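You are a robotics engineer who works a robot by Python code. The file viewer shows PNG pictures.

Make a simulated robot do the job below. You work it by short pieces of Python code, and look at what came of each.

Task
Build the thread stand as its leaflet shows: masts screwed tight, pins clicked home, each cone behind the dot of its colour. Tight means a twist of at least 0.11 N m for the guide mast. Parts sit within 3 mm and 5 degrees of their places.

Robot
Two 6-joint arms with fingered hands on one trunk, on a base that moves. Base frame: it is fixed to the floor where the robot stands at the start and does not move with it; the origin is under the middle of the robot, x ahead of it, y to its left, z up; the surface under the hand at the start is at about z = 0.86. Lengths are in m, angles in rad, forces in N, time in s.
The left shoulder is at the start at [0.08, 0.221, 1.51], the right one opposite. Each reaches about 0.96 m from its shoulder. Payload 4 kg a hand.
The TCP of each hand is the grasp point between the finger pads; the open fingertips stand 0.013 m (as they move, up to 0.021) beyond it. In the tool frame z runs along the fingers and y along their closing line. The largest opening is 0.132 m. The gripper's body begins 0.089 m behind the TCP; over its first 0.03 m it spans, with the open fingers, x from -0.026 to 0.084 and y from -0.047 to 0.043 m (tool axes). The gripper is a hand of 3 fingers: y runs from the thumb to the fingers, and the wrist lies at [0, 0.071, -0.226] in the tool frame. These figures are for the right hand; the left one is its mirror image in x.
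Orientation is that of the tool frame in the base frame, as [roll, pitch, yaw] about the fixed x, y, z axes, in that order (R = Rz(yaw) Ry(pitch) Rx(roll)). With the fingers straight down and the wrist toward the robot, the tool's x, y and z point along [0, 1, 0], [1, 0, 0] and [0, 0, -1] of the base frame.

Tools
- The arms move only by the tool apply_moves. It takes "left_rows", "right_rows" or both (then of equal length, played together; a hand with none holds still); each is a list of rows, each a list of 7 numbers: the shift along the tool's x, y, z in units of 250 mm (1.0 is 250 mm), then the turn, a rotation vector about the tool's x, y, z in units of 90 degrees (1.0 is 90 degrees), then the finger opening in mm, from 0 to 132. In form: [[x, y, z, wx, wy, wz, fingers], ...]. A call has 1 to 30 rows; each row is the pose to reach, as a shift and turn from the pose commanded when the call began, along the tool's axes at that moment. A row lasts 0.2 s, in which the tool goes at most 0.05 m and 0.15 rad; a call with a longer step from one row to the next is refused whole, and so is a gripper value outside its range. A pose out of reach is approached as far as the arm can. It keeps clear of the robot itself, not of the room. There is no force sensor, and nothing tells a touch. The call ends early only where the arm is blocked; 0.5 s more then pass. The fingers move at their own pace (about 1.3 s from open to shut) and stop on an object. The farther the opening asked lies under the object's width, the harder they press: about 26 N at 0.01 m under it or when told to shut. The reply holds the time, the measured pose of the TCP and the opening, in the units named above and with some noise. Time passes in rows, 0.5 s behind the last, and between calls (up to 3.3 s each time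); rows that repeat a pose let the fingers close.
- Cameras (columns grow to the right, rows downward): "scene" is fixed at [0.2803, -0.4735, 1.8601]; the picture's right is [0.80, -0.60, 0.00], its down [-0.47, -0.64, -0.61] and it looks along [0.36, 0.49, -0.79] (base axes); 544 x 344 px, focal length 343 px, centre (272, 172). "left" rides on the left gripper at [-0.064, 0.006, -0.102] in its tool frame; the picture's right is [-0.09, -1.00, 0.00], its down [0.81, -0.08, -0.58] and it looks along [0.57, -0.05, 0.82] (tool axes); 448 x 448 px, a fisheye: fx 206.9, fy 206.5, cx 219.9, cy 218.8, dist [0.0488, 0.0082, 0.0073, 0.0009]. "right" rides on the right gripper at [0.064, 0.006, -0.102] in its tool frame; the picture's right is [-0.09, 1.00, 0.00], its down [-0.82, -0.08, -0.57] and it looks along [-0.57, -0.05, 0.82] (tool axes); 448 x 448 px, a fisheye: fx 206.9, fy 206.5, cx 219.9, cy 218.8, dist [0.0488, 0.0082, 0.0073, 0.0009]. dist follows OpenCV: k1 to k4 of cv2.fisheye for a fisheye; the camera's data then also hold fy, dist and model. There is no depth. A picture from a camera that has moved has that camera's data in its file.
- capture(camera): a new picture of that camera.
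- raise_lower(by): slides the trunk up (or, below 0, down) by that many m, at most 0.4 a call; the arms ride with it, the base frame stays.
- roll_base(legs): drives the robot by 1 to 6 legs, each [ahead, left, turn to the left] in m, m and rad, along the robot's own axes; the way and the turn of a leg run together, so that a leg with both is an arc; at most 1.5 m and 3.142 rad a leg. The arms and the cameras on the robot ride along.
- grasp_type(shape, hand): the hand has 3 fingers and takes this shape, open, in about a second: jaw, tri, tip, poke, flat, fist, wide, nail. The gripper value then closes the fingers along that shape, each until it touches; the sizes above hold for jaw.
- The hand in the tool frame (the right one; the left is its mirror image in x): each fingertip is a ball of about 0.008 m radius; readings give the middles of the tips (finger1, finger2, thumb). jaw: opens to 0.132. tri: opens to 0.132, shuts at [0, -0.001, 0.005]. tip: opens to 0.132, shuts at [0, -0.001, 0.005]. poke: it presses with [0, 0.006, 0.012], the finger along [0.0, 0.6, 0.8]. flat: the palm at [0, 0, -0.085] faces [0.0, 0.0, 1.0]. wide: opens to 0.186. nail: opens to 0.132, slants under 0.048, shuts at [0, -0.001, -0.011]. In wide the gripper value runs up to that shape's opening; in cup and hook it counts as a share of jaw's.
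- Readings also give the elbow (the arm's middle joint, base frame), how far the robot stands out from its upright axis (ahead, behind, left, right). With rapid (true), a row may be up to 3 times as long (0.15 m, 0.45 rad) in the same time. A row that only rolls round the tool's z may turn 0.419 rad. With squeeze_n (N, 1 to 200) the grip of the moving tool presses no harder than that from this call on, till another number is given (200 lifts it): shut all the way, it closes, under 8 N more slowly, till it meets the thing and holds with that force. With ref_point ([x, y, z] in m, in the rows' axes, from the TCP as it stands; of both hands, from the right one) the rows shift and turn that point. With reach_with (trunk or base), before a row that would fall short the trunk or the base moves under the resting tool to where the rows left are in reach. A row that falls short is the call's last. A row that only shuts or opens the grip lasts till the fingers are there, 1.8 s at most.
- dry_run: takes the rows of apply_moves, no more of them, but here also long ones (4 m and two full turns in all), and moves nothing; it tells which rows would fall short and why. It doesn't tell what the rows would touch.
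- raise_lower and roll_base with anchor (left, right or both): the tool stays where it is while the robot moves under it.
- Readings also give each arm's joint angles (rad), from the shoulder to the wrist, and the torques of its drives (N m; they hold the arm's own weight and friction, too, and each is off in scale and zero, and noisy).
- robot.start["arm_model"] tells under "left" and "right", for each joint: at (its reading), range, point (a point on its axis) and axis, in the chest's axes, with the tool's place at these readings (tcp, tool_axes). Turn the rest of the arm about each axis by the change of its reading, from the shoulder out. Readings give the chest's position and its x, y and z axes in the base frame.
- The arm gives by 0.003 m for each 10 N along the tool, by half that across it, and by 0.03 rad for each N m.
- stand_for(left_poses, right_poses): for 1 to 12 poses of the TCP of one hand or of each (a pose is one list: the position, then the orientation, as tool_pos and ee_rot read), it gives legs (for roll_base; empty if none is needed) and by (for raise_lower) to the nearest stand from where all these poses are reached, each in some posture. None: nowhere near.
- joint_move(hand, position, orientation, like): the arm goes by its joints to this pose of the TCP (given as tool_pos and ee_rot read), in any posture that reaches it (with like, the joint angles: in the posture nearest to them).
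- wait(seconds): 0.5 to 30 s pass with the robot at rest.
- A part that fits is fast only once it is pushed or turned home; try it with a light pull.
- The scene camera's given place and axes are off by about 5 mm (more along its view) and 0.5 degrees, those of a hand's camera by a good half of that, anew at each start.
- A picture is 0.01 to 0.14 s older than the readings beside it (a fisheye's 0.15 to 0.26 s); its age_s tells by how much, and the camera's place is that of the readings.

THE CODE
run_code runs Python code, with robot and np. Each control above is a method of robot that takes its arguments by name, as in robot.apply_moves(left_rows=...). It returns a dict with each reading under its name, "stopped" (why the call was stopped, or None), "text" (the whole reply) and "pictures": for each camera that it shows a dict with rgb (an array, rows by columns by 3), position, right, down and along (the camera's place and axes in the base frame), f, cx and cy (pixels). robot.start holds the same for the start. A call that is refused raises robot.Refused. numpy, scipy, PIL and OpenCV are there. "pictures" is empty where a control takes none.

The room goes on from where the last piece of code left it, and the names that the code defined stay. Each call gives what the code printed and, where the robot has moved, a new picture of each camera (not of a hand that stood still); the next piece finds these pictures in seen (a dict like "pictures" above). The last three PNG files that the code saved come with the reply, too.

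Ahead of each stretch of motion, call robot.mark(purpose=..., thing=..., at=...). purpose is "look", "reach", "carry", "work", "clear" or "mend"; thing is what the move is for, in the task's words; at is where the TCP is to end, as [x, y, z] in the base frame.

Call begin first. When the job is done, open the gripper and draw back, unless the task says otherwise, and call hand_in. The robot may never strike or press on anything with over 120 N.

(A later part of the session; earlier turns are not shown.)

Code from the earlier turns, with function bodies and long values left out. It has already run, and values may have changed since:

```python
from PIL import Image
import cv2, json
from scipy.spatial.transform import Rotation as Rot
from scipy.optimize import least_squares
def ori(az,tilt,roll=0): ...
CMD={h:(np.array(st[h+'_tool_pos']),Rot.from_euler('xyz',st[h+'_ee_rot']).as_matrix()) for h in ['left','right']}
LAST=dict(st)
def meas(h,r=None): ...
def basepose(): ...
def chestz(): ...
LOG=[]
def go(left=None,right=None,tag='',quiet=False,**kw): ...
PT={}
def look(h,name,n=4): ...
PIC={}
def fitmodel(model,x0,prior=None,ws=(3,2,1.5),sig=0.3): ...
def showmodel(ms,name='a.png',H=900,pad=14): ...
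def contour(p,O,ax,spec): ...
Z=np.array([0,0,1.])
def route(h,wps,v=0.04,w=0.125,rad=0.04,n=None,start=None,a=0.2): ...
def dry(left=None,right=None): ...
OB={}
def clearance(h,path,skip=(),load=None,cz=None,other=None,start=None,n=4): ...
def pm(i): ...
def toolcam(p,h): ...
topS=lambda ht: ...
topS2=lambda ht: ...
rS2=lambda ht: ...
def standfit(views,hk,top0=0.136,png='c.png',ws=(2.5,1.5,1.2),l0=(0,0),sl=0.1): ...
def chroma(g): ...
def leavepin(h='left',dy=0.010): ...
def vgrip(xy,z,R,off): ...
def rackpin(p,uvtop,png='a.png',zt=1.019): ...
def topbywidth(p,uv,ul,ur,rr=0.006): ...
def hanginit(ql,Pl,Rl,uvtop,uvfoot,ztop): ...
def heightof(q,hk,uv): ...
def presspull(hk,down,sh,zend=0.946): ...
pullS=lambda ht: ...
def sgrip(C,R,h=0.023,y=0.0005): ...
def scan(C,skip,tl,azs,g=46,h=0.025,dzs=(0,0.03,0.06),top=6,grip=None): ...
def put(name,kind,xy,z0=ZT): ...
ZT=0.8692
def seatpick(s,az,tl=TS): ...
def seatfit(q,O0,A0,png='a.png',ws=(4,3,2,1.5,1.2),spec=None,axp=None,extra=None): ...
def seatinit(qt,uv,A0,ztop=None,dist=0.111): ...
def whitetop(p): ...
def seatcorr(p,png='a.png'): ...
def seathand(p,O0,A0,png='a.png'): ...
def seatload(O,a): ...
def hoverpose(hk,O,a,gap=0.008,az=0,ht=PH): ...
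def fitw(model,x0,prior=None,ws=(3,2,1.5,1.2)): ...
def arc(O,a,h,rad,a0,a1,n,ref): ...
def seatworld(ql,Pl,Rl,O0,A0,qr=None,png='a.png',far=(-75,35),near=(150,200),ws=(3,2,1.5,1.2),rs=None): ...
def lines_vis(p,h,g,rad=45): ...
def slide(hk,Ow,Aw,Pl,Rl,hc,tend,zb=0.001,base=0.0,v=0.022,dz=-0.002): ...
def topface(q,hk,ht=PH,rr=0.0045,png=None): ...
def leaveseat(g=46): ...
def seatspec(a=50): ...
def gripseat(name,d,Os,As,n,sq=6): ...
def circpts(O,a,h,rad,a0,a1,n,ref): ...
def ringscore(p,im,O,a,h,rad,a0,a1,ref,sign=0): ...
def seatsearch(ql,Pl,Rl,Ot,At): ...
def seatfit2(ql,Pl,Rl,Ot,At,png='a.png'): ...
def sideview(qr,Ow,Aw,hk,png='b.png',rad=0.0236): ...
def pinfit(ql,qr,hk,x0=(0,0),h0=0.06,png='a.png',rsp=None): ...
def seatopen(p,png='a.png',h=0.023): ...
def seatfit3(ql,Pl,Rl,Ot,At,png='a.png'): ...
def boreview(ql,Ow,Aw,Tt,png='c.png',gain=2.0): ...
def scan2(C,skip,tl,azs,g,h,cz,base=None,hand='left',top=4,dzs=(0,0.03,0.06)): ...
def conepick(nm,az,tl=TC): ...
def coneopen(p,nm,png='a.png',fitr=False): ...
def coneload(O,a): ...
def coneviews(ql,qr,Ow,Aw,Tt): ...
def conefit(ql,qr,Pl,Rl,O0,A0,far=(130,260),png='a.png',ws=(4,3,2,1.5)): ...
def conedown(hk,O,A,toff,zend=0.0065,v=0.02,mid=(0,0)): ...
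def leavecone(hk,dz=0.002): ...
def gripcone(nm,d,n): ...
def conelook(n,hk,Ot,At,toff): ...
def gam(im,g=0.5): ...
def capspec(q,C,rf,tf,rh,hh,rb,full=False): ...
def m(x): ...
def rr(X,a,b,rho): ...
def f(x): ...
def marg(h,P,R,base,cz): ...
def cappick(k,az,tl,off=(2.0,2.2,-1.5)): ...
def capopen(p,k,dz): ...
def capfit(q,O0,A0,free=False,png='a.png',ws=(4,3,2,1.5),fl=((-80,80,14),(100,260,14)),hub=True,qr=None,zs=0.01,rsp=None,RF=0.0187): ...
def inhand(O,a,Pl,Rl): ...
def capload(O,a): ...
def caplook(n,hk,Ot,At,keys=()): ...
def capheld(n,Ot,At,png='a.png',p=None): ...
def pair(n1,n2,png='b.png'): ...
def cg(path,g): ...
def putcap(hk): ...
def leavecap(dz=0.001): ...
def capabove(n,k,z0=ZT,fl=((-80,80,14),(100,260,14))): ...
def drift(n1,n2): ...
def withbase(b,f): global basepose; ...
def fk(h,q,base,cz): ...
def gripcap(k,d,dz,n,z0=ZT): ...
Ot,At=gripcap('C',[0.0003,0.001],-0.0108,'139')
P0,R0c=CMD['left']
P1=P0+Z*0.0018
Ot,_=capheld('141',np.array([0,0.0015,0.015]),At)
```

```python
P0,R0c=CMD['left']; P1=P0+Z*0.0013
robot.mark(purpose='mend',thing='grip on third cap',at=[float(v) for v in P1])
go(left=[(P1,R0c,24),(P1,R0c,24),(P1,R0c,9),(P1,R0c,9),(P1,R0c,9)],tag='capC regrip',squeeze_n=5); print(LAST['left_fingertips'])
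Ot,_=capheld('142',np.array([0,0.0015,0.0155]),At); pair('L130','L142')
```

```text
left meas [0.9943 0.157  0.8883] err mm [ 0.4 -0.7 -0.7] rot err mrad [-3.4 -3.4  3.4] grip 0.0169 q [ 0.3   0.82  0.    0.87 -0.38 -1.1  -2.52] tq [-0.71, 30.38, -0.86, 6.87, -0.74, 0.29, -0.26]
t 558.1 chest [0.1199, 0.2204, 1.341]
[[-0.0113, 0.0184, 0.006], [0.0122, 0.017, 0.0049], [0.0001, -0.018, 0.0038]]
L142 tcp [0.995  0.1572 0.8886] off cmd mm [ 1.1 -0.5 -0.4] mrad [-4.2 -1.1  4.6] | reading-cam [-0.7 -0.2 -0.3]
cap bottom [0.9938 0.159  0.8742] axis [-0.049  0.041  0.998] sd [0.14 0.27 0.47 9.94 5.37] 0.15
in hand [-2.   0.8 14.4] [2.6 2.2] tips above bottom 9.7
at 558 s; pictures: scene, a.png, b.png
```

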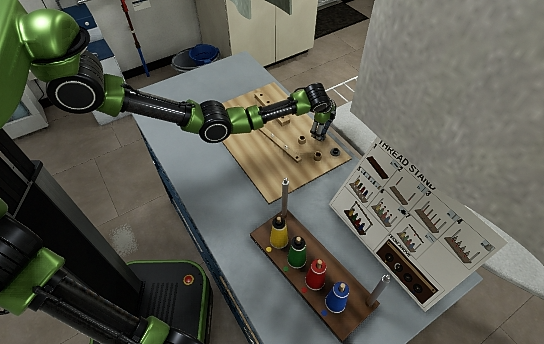

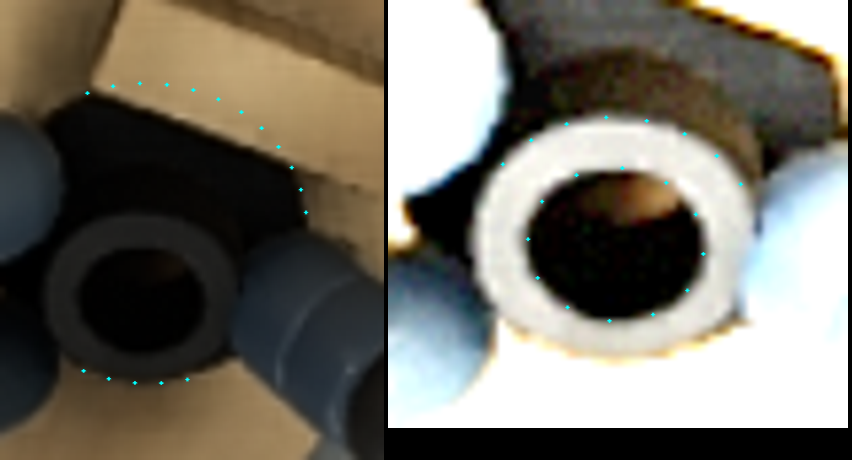

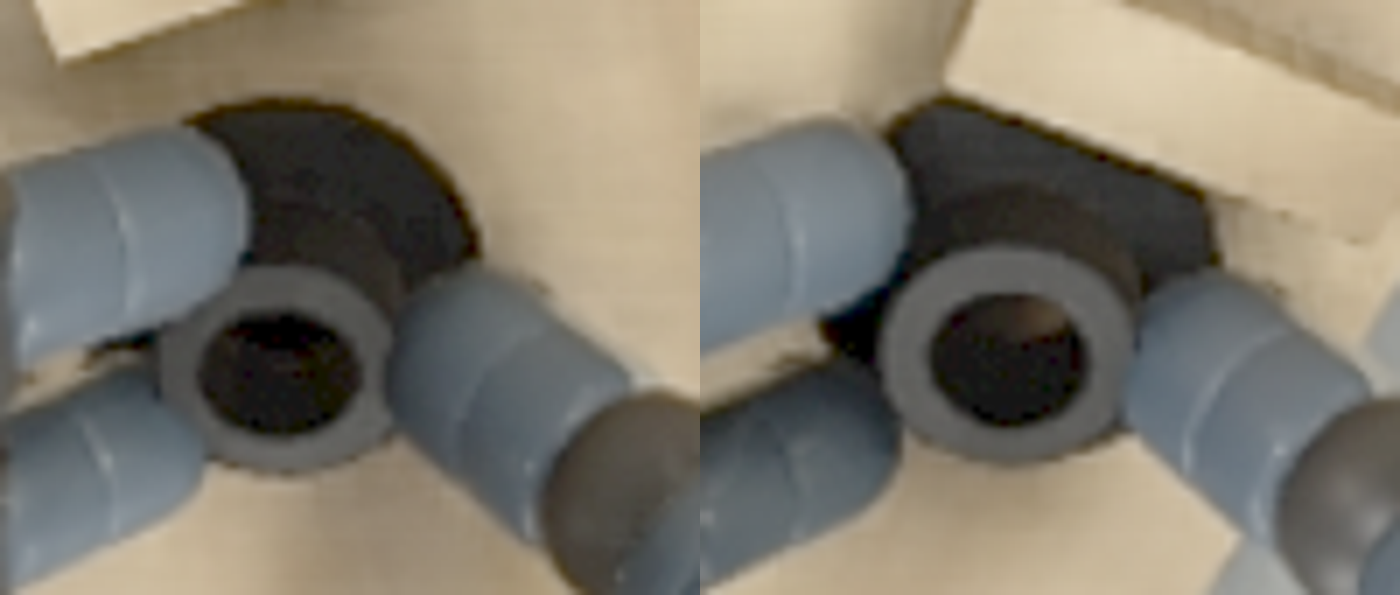

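```python
def track(n1,n2,c,rad):
    a,b=[cv2.GaussianBlur(np.sqrt(PIC[n]['rgb'].astype(np.float32).mean(2)),(0,0),0.6) for n in (n1,n2)]
    msk=np.zeros(a.shape,np.uint8); cv2.circle(msk,c,rad,1,-1); ys,xs=np.nonzero(msk)
    from scipy.ndimage import map_coordinates
    def f(x): return map_coordinates(b,[c[1]+(ys-c[1])*(1+x[2])+x[1],c[0]+(xs-c[0])*(1+x[2])+x[0]],order=3)*x[3]+x[4]-a[ys,xs]
    r_=least_squares(f,[0,0,0,1,0],loss='soft_l1',f_scale=0.2,x_scale=[1,1,0.03,0.1,1]); return r_.x[:3].round(3)
for n in ('L140','L141','L142'):
    print(n,'cap',track('L139',n,(219,207),17),'cup',track('L139',n,(106,127),32),'capD',track('L139',n,(180,279),22),'rest',track('L139',n,(232,160),20),'f1',track('L139',n,(190,186),11),'f2',track('L139',n,(188,219),10),'th',track('L139',n,(252,210),11))
Image.fromarray(np.hstack([np.array(Image.fromarray(gam(PIC[n]['rgb'][140:250,150:290],0.45)).resize((700,550),Image.BICUBIC)) for n in ('L139','L142')])).save('a.png')
print(LOG[-1]['r']['text'][:300])
```

```text
L140 cap [ 0.213 -0.16   0.001] cup [-0.054  0.01   0.   ] capD [-0.009  0.028  0.001] rest [0.    0.006 0.004] f1 [-0.001  0.163 -0.001] f2 [-0.03   0.128  0.002] th [-0.071  0.053 -0.001]
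L141 cap [ 0.089 -0.19   0.   ] cup [-0.085 -0.543 -0.002] capD [-0.154 -0.397  0.003] rest [ 0.438 -0.363  0.   ] f1 [ 0.001  0.462 -0.004] f2 [ 0.001  0.005 -0.004] th [-0.087 -0.246  0.004]
L142 cap [-0.226 -0.672  0.008] cup [ 2.915 -1.076 -0.02 ] capD [ 0.518 -2.797 -0.009] rest [ 2.113 -0.62  -0.044] f1 [-0.003 -0.05   0.011] f2 [-0.003  0.002  0.004] th [-0.006 -0.128  0.   ]
clock: 558.1
left_tool_pos: [0.9943, 0.157, 0.8883]
left_ee_rot: [-3.139, -0.004, -1.358]
left_grip_width: 0.0169
left_shape: jaw
left_fingertips: [[-0.0113, 0.0184, 0.006], [0.0122, 0.017, 0.0049], [0.0001, -0.018, 0.0038]]
left_joint angles: [0.302, 0.824, 0.0, 0.871, -0.379, -1.096, -2.525]
left_
at 558 s; pictures: a.png
```

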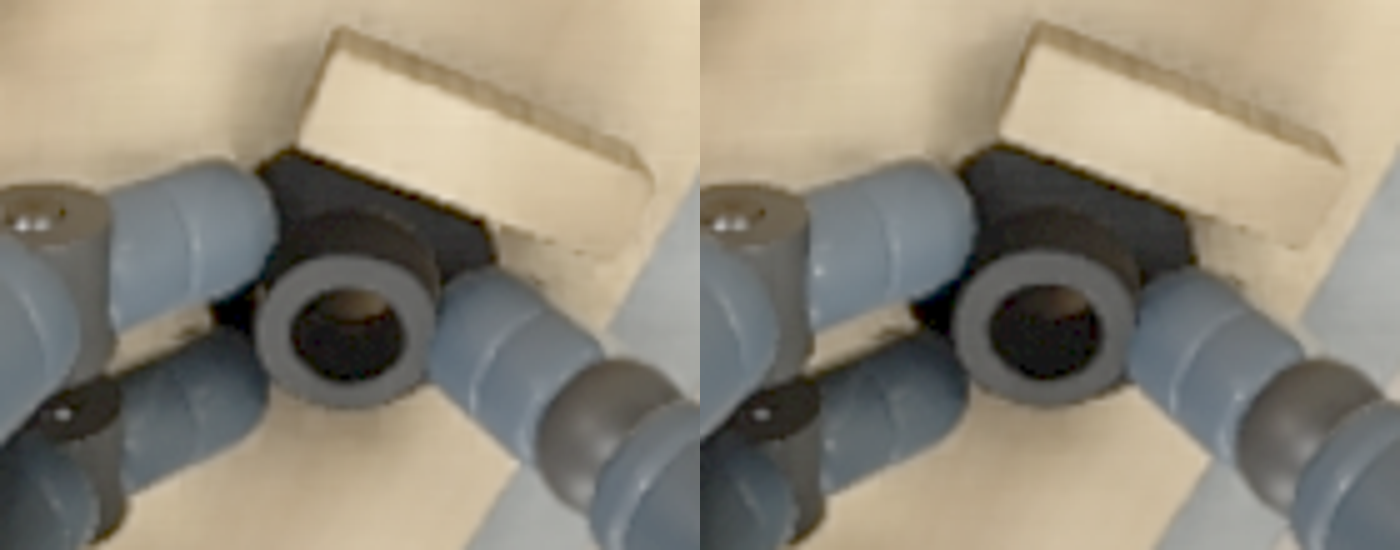

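```python
P0,R0c=CMD['left']
go(left=[(P0,R0c,9)]*3,tag='capC firmer',squeeze_n=9); print(LAST['left_fingertips'])
Ot,_=capheld('143',np.array([0,0.0015,0.0155]),At); pair('L130','L143'); print(track('L142','L143',(219,207),17),track('L142','L143',(190,186),11),track('L142','L143',(252,210),11))
```

```text
left meas [0.9941 0.157  0.8883] err mm [ 0.2 -0.7 -0.7] rot err mrad [-3.4 -3.4  3.4] grip 0.0164 q [ 0.3   0.82  0.    0.87 -0.38 -1.1  -2.52] tq [-0.45, 30.59, -0.92, 6.89, -0.9, 0.28, -0.32]
t 558.8 chest [0.1198, 0.2204, 1.341]
[[-0.0113, 0.0184, 0.006], [0.0122, 0.017, 0.0049], [0.0001, -0.018, 0.0038]]
L143 tcp [0.9949 0.1571 0.8885] off cmd mm [ 1.  -0.6 -0.5] mrad [-4.1 -0.9  4.5] | reading-cam [-0.8 -0.1 -0.2]
cap bottom [0.9939 0.1588 0.8739] axis [-0.052  0.037  0.998] sd [0.14 0.26 0.46 9.62 5.3 ] 0.13
in hand [-2.   0.6 14.5] [2.5 2.5] tips above bottom 9.9
[ 0.123  0.001 -0.002] [0.112 0.21  0.001] [-0.002 -0.038  0.   ]
at 559 s; pictures: scene, a.png, b.png
```

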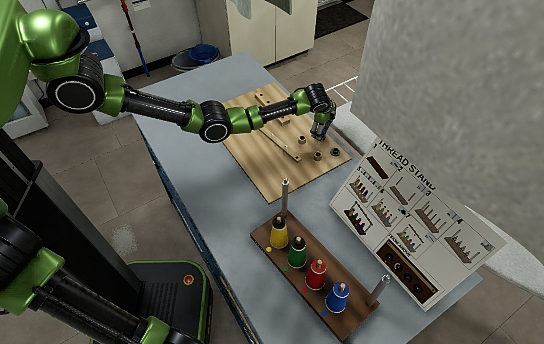

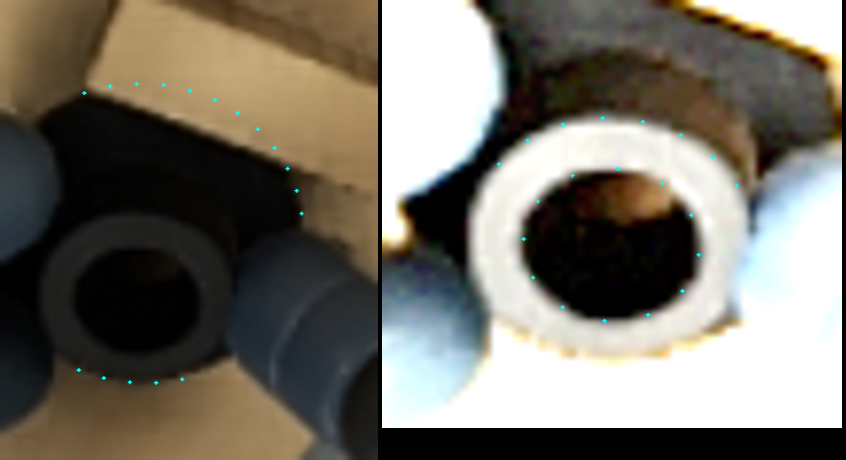

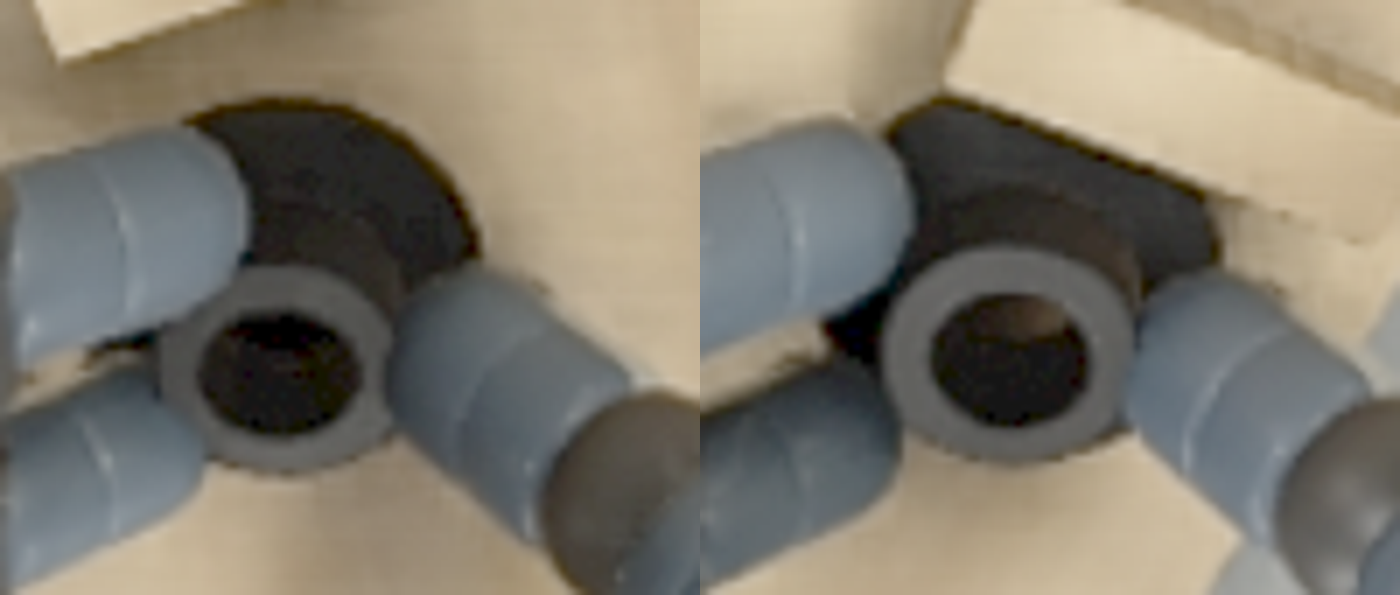

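```python
def hubfit(n,T0):
    p=PIC[n]; qt=toolcam(p,'left'); a=p['tcp'][1].T@Z; g=dict(qt,rgb=gam(qt['rgb'])); rf=qt['position']-T0
    def m(x): return [(g,x,a,arc(x,a,0,0.0065,40,320,14,rf)+arc(x,a,0,0.0105,-25,40,6,rf)+arc(x,a,0,0.0105,160,205,5,rf))]
    x,sd,e=fitmodel(m,T0,ws=(2,1.5,1.2)); return x,m(x)
def ballfit(n,C0,rng,rb=0.008):
    p=PIC[n]; qt=toolcam(p,'left'); g=dict(qt,rgb=gam(qt['rgb']))
    def m(x):
        C=np.r_[x,C0[2]]; v=qt['position']-C; v/=np.linalg.norm(v); return [(g,C,v,arc(C,v,0,rb,*rng,10,np.array([-1.,0,0])))]
    x,sd,e=fitmodel(m,C0[:2],ws=(4,3,2,1.5)); return np.r_[x,C0[2]],m(x)
tiles=[]
for n,T0,tips in (('L119',[-0.0003,0.0015,0.0005],[[-0.012,0.0156,0.0052],[0.012,0.0149,0.005],[0,-0.0162,0.004]]),('L123',[-0.0012,0.0019,-0.0012],[[-0.012,0.0158,0.0052],[0.012,0.0138,0.005],[0,-0.0168,0.004]]),('L130',[-0.0002,0.0037,-0.0008],[[-0.012,0.0142,0.0052],[0.012,0.0157,0.005],[0,-0.0135,0.004]]),('L143',[-0.002,0.0012,-0.0015],[[-0.012,0.0184,0.0052],[0.012,0.017,0.005],[0,-0.018,0.004]])):
    T_,ms=hubfit(n,np.array(T0)); o=[]
    for C0,rng in zip(tips,((-100,10),(-170,-90),(10,70))):
        C,mm=ballfit(n,np.array(C0),rng); ms+=mm; o.append(((C*1000).round(1)[:2].tolist(),round(np.hypot(*(C-T_)[:2])*1000,1)))
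    print(n,'hub top',(T_*1000).round(1),o)
    im=np.array(Image.fromarray(gam(PIC[n]['rgb'][160:240,175:275],0.45)).resize((700,560),Image.BICUBIC))
    for mm in ms:
        for u in (((contour(*mm)[0]-[175,160]+.5)*7-.5)*16).round().astype(int): cv2.circle(im,tuple(map(int,u)),30,(0,255,255),-1,cv2.LINE_AA,4)
    tiles.append(im)
Image.fromarray(np.vstack([np.hstack(tiles[:2]),np.hstack(tiles[2:])])).save('a.png')
```

```text
L119 hub top [-1.2  1.  -0.6] [([-11.4, 14.5], np.float64(17.0)), ([11.8, 15.9], np.float64(19.7)), ([-1.1, -17.3], np.float64(18.3))]
L123 hub top [-2.4  2.1 -2.3] [([-11.5, 15.8], np.float64(16.5)), ([12.5, 15.3], np.float64(19.9)), ([-0.9, -16.3], np.float64(18.4))]
L130 hub top [-1.   3.8 -1.5] [([-11.5, 15.2], np.float64(15.5)), ([12.1, 17.6], np.float64(19.0)), ([-1.5, -13.9], np.float64(17.7))]
L143 hub top [-4.   1.4 -3.7] [([-11.7, 18.2], np.float64(18.5)), ([11.5, 18.0], np.float64(22.7)), ([-1.3, -17.0], np.float64(18.6))]
at 559 s; pictures: a.png
```

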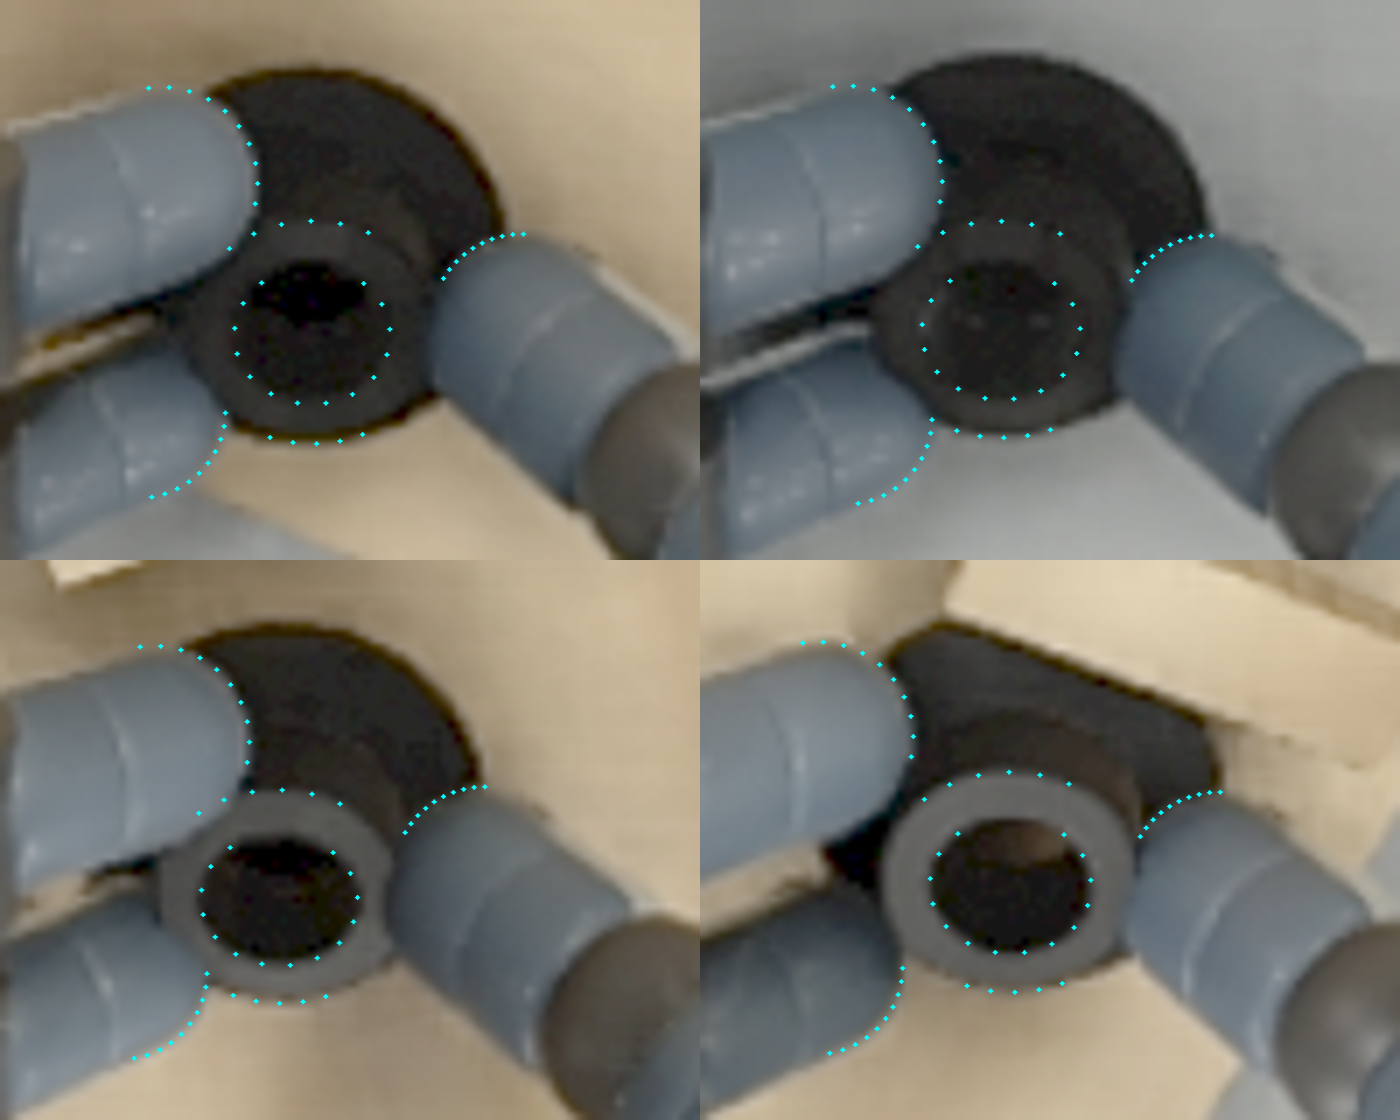

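```python
P0,R0c=CMD['left']; P1=P0-Z*0.001
go(left=[(P1,R0c,9),(P1,R0c,28),(P1,R0c,28)],tag='capC open',squeeze_n=5); print(LAST['left_fingertips'])
p=look('left','L144',8); T_,ms=hubfit('L144',np.array([-0.003,0.0012,-0.001])); print('hub top',(T_*1000).round(1)); pair('L143','L144'); showmodel(ms,'a.png',H=400,pad=10)
print(track('L143','L144',(219,207),15),track('L143','L144',(180,276),22))
```

```text
left meas [0.9935 0.1577 0.8878] err mm [-0.4  0.  -0.2] rot err mrad [-3.4 -3.4  3.4] grip 0.0285 q [ 0.3   0.83  0.    0.86 -0.38 -1.09 -2.52] tq [-1.19, 31.17, -0.68, 6.88, -0.65, 0.37, -0.26]
t 559.9 chest [0.1198, 0.2206, 1.341]
[[-0.0115, 0.0222, 0.0046], [0.0112, 0.0221, 0.0049], [0.0007, -0.0229, 0.0043]]
L144 tcp [0.9958 0.1581 0.888 ] off cmd mm [ 1.9  0.4 -0. ] mrad [-2.3 -1.4  2.7] | reading-cam [-2.3 -0.4 -0.2]
hub top [-2.6  1.7 -1.1]
[-0.789 -0.352 -0.022] [-1.378  1.454 -0.002]
at 560 s; pictures: scene, left, b.png, a.png
```

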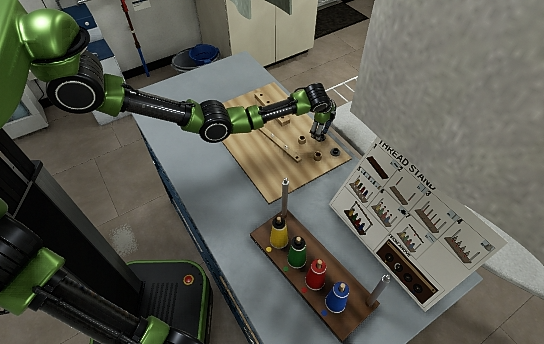

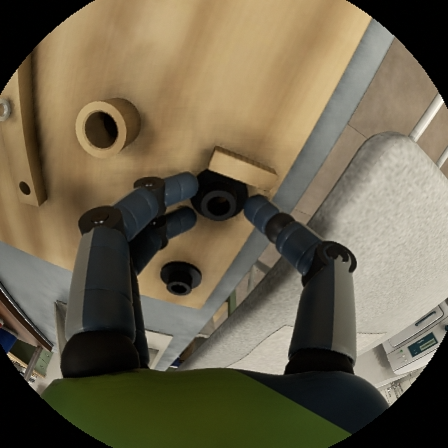

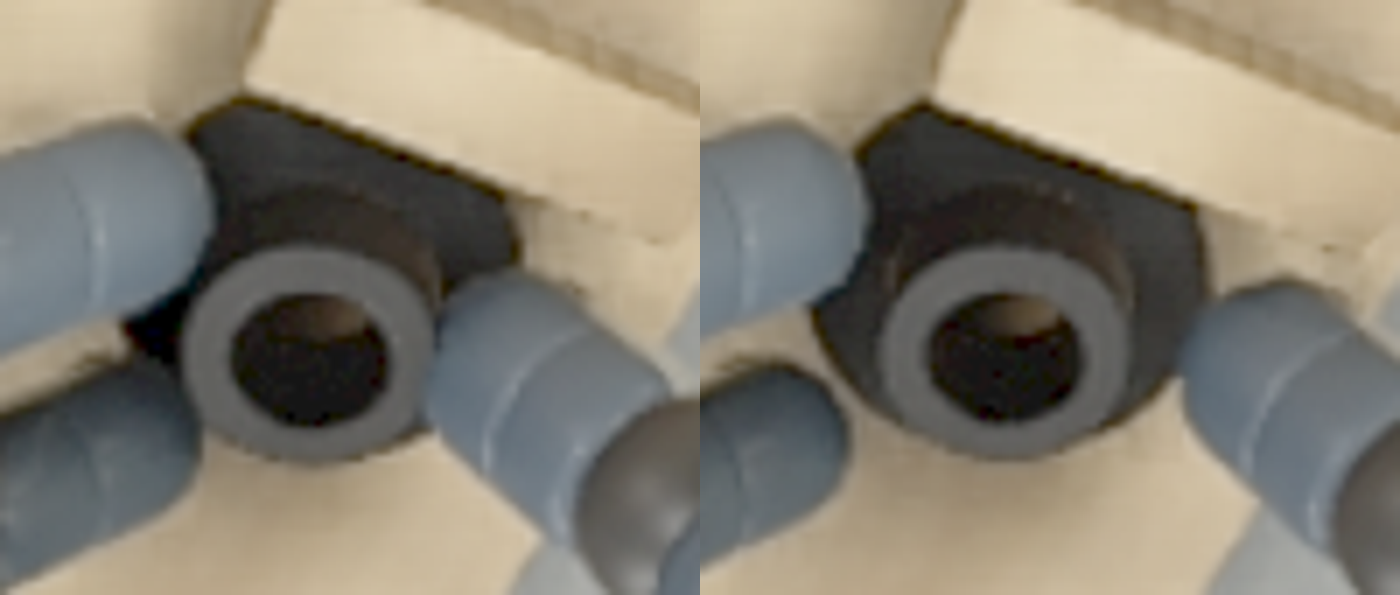

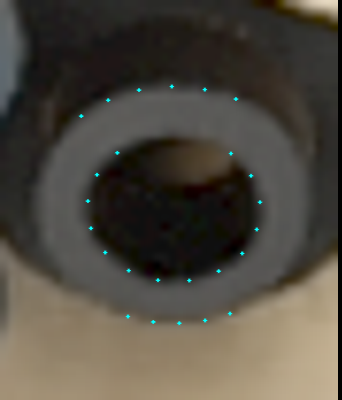

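```python
P0,R0c=CMD['left']
go(left=[(P0,R0c,9),(P0,R0c,9)],tag='grip capC 2',squeeze_n=5); print(LAST['left_fingertips'])
p=look('left','L145',8); T_,ms=hubfit('L145',np.array([-0.002,0.002,-0.001])); print('hub top',(T_*1000).round(1)); pair('L130','L145')
```

```text
left meas [0.9935 0.1575 0.8878] err mm [-0.4 -0.2 -0.2] rot err mrad [-3.4 -3.4  3.4] grip 0.0157 q [ 0.3   0.83  0.    0.86 -0.38 -1.09 -2.52] tq [-1.15, 30.74, -1.02, 7.25, -0.64, 0.31, -0.27]
t 561.4 chest [0.1198, 0.2205, 1.341]
[[-0.0121, 0.0157, 0.0054], [0.0124, 0.0153, 0.0042], [0.0004, -0.0156, 0.0046]]
L145 tcp [0.9958 0.1579 0.888 ] off cmd mm [ 1.9  0.2 -0. ] mrad [-2.4 -1.3  2.5] | reading-cam [-2.3 -0.4 -0.2]
hub top [-3.6  3.5 -2.7]
at 561 s; pictures: scene, left, b.png
```

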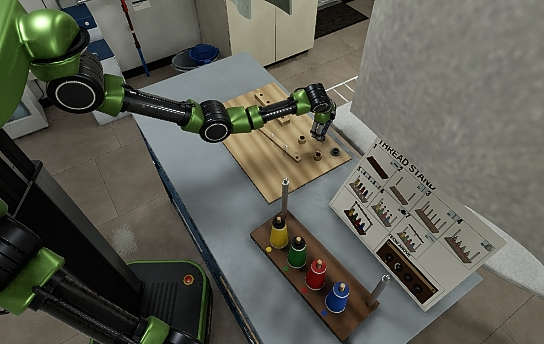

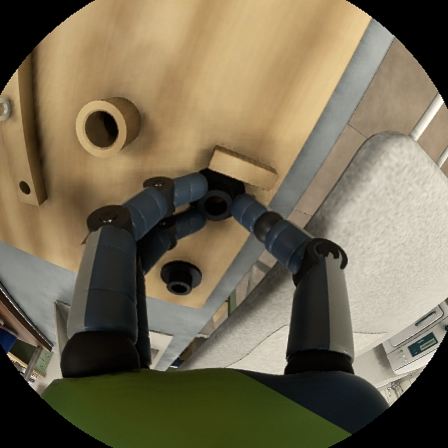

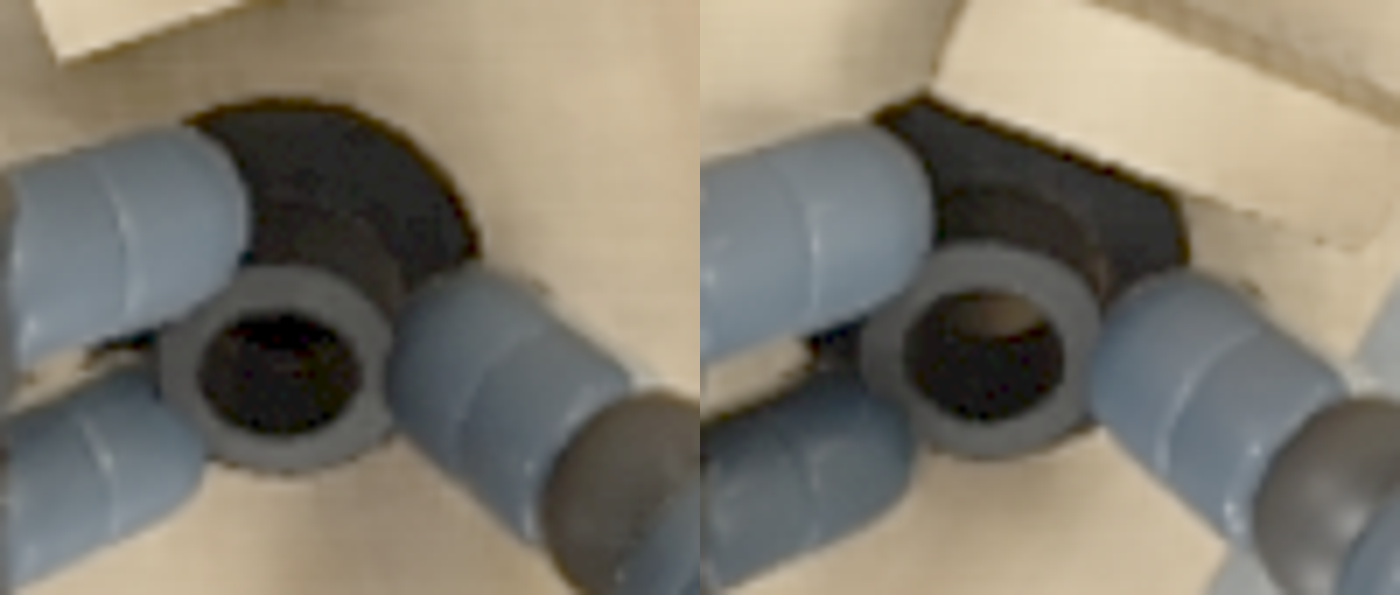

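```python
P0,R0c=CMD['left']; At=PIC['L145']['tcp'][1].T@Z
robot.mark(purpose='carry',thing='third cap',at=[float(PT['h3'][0]),float(PT['h3'][1]),1.01])
go(left=[(P0+[0,-0.0005,0.003],R0c,9),(P0+[0,-0.0015,0.009],R0c,9),(P0+[-0.001,-0.003,0.016],R0c,9),(P0+[-0.001,-0.003,0.019],R0c,9)],tag='capC lift'); print(LAST['left_fingertips'])
Ot,_=capheld('146',np.array([-0.002,0.0033,0.015]),At); pair('L145','L146'); print(track('L145','L146',(215,206),15))
```

```text
left meas [0.993  0.1553 0.9057] err mm [ 0.1  0.6 -1.3] rot err mrad [-3.4 -3.4  3.4] grip 0.0142 q [ 0.3   0.83  0.    0.92 -0.37 -1.14 -2.54] tq [-0.7, 31.9, -0.73, 6.65, -0.54, 0.31, -0.31]
t 562.7 chest [0.1198, 0.2205, 1.341]
[[-0.0121, 0.0157, 0.0054], [0.0124, 0.0153, 0.0042], [0.0004, -0.0156, 0.0046]]
L146 tcp [0.9928 0.1543 0.9049] off cmd mm [-0.  -0.4 -2.1] mrad [-3.4 -3.2  3.6] | reading-cam [0.2 1.  0.8]
cap bottom [0.9892 0.1546 0.8888] axis [-0.014  0.043  0.999] sd [0.11 0.18 0.36 9.54 4.98] 0.1
in hand [-1.2  3.5 16.1] [2.3 0.1] tips above bottom 11.5
[-0.031  0.445 -0.024]
at 563 s; pictures: scene, left, a.png, b.png
```

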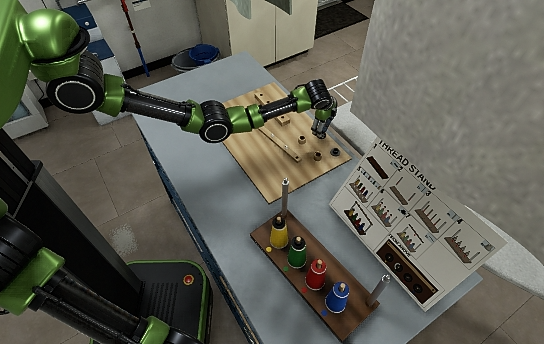

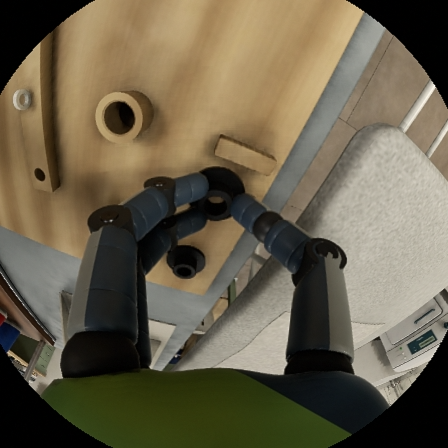

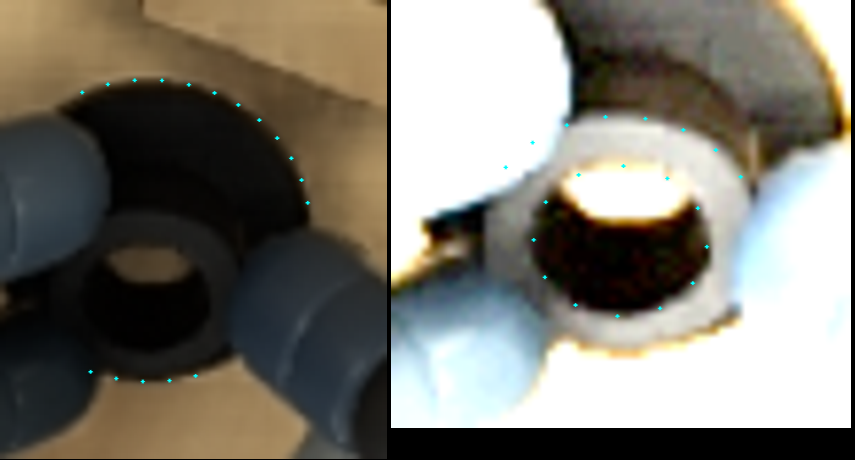

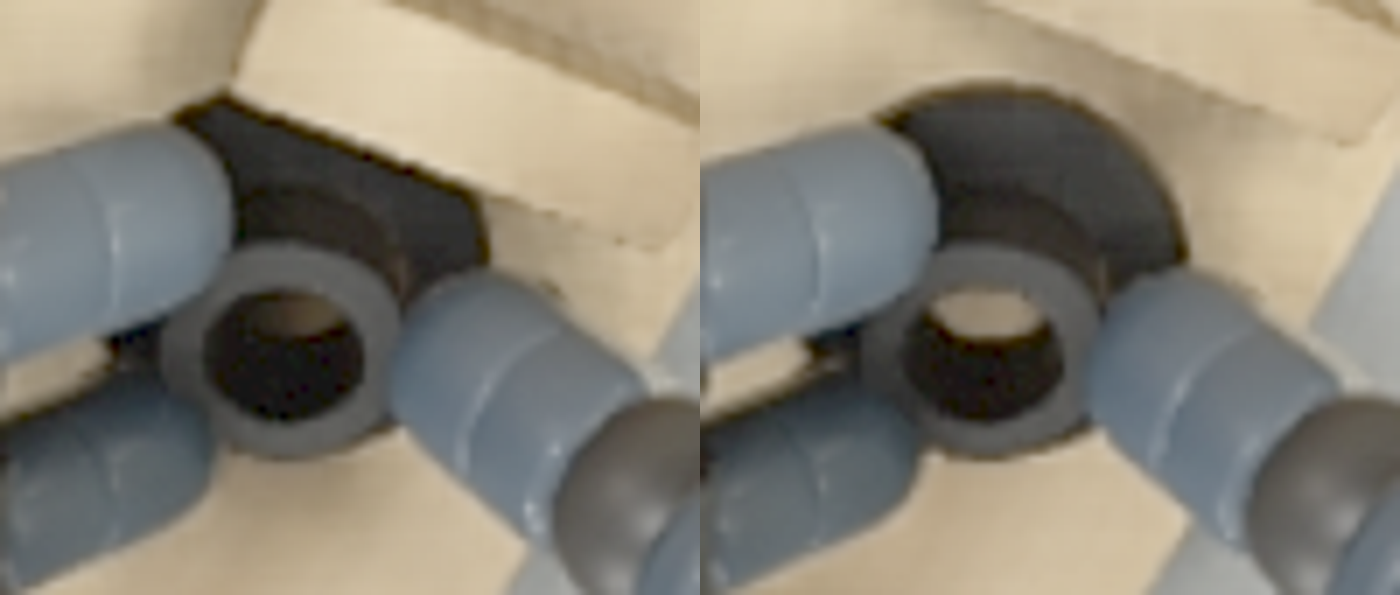

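```python
OB.pop('capC'); P0,R0c=CMD['left']; Ot=np.array([-0.0012,0.0034,0.016]); At=Rot.from_rotvec([0,np.radians(0.8),0]).as_matrix()@At
wps=[(P0+[-0.02,-0.003,0.022],R0c,9),(np.array([0.83,0.135,0.94]),ori(88,0),9),(np.array([0.655,0.085,0.945]),ori(76,0),9)]
path=route('left',wps,v=0.027,rad=0.015); c=clearance('left',path,load=capload(Ot,At),n=6); ok=dry(left=path)
Ph,Rh=hoverpose('h3',Ot,At,0.006,az=38); print(Ph)
wps2=[(np.array([0.585,0.025,1.02]),ori(66,0),9),(np.array([0.572,-0.06,1.056]),ori(60,0),9),(np.array([0.578,-0.2,1.057]),ori(50,0),9),(Ph+[-0.001,0.035,0.014],Rh,9),(Ph+Z*0.004,Rh,9)]
path2=route('left',wps2,v=0.028,rad=0.015,start=path[-1]); c2=clearance('left',path2,load=capload(Ot,At),n=6,start=path[-1]); print(len(path2),[round(marg('left',p_,r_,basepose(),chestz())[0]) for p_,r_,g_ in path2])
if ok and c>0.004:
    go(left=path,tag='capC part way'); print(LAST['left_fingertips'])
    Ot2,_=capheld('147',Ot,At); pair('L146','L147')
```

```text
left gaps mm [('rest2', 12, 0), ('table', 25, 0), ('bar', 28, 5), ('cup1', 29, 3), ('cup2', 39, 4), ('capD', 56, 0)]
left rows 16 bad 0 max step [0.0262 0.0443]
['every row is in reach']
[ 0.5927 -0.3445  1.0437]
left gaps mm [('p0', 11, 20), ('mast1', 17, 7), ('p3', 19, 10), ('p2', 20, 13), ('p1', 21, 15), ('mast2', 31, 20)]
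21 [45, 44, 42, 40, 35, 27, 24, 23, 24, 30, 39, 40, 41, 41, 38, 34, 29, 26, 27, 31, 29]
left meas [0.6535 0.0833 0.9451] err mm [-1.5 -1.7  0.1] rot err mrad [-3.3 -0.8  3.1] grip 0.0139 q [-0.11  0.14  0.    2.16 -0.31 -1.66 -2.77] tq [-0.81, 15.31, -0.88, 5.83, -0.46, 0.36, -0.25]
t 566.7 chest [0.1188, 0.2206, 1.3393]
[[-0.0124, 0.0145, 0.0061], [0.0124, 0.0153, 0.0042], [0.0004, -0.0156, 0.0046]]
L147 tcp [0.6546 0.0833 0.9447] off cmd mm [-0.4 -1.7 -0.3] mrad [-3.5  1.2  4. ] | reading-cam [-1.1  0.   0.4]
cap bottom [0.6516 0.0843 0.9279] axis [0.03  0.048 0.998] sd [0.07 0.21 0.38 9.17 6.2 ] 0.18
in hand [-0.4  3.1 16.8] [ 2.9 -1. ] tips above bottom 12.3
at 567 s; pictures: scene, left, a.png, b.png
```

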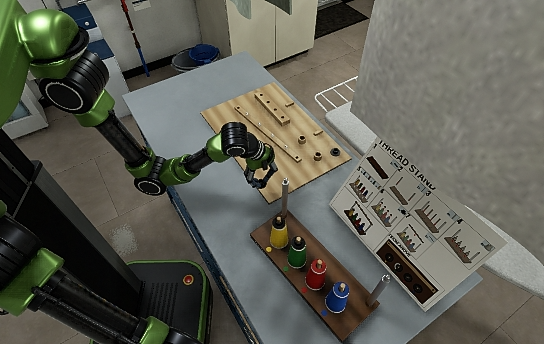

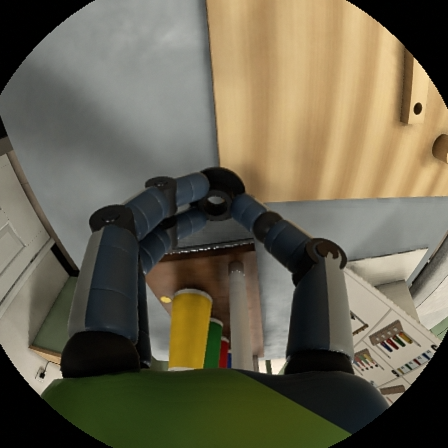

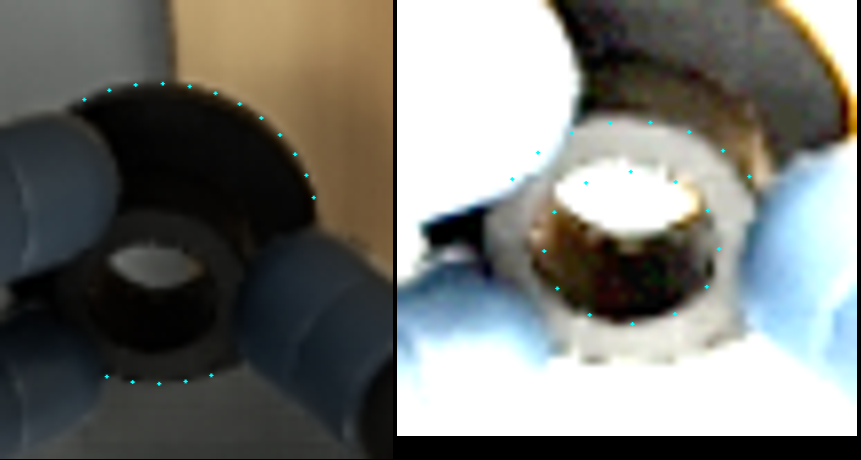

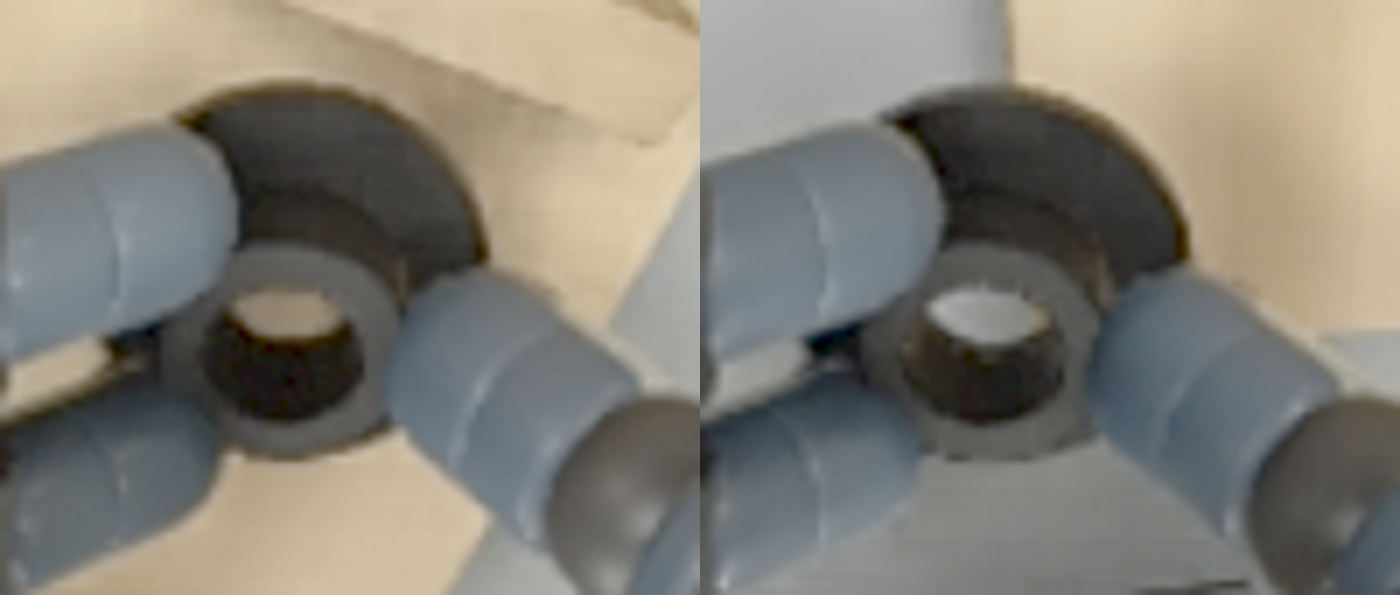

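```python
OFFB=np.array([-0.001,-0.0008,-0.0005]); Ot=np.array([-0.0008,0.0033,0.0162]); At=Rot.from_rotvec([0,np.radians(0.7),0]).as_matrix()@At
Ph,Rh=hoverpose('h3',Ot,At,0.006,az=38); print(Ph)
wps2=[(np.array([0.583,0.025,1.02]),ori(66,0),9),(np.array([0.571,-0.06,1.056]),ori(60,0),9),(np.array([0.578,-0.2,1.057]),ori(50,0),9),(Ph+[-0.002,0.035,0.014],Rh,9),(Ph+Z*0.004,Rh,9)]
path=route('left',wps2,v=0.028,rad=0.015)+[(Ph+Z*0.001,Rh,9),(Ph,Rh,9)]; c=clearance('left',path,load=capload(Ot,At),n=6); ok=dry(left=path)
if ok and c>0.004:
    go(left=path,tag='capC to h3'); print(LAST['left_fingertips'])
    O,A,ql,qr,Pl,Rl=caplook('148','h3',Ot,At)
```

```text
[ 0.5963 -0.3423  1.0434]
left gaps mm [('p0', 6, 22), ('mast1', 18, 7), ('p3', 19, 10), ('p2', 20, 13), ('p1', 20, 16), ('mast2', 28, 22)]
left rows 23 bad 0 max step [0.0279 0.0542]
['every row is in reach']
left meas [ 0.5969 -0.3422  1.0438] err mm [0.6 0.1 0.4] rot err mrad [1.6 3.3 5.4] grip 0.0141 q [-0.59  1.07  0.    0.84 -0.23 -1.25 -2.84] tq [-1.06, 33.88, -0.89, 7.13, -0.47, 0.31, -0.34]
t 572.7 chest [0.1192, 0.2193, 1.3398]
[[-0.0117, 0.0158, 0.0049], [0.0124, 0.0153, 0.0042], [0.0004, -0.0156, 0.0046]]
L148 tcp [ 0.5974 -0.3426  1.043 ] off cmd mm [ 1.2 -0.3 -0.4] mrad [2.6 1.7 4.2] | reading-cam [-0.5  0.4  0.8]
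R148 tcp [ 0.4676 -0.5002  0.9535] off cmd mm [-2.4 -0.2  2.5] mrad [-2.8 -4.  -3.7] | reading-cam [ 1.6 -1.7 -1.2]
d [-0.5  1.7  2.1 -3.1  0.4 -0.5] err 0.08 tcp-cmd [-1.3 -2.  -1. ] mrad [0.5 4.  4.9]
d [-0.3 -0.9 -0.5  0.9  0.   0.2] err 0.08 tcp-cmd [-2.5 -1.2  1.9] mrad [-3.5 -3.4 -3.7]
cap bottom [ 0.5937 -0.3412  1.0257] axis [0.015 0.014 1.   ] sd [0.15 0.19 0.43 7.48 9.74] 0.18
in hand [-0.6  3.2 16.7] [2.4 0.2] tips above bottom 12.2
bottom - nominal pin top [-0.4 -1.4  4.9]
at 573 s; pictures: scene, left, a.png, b.png, c.png
```

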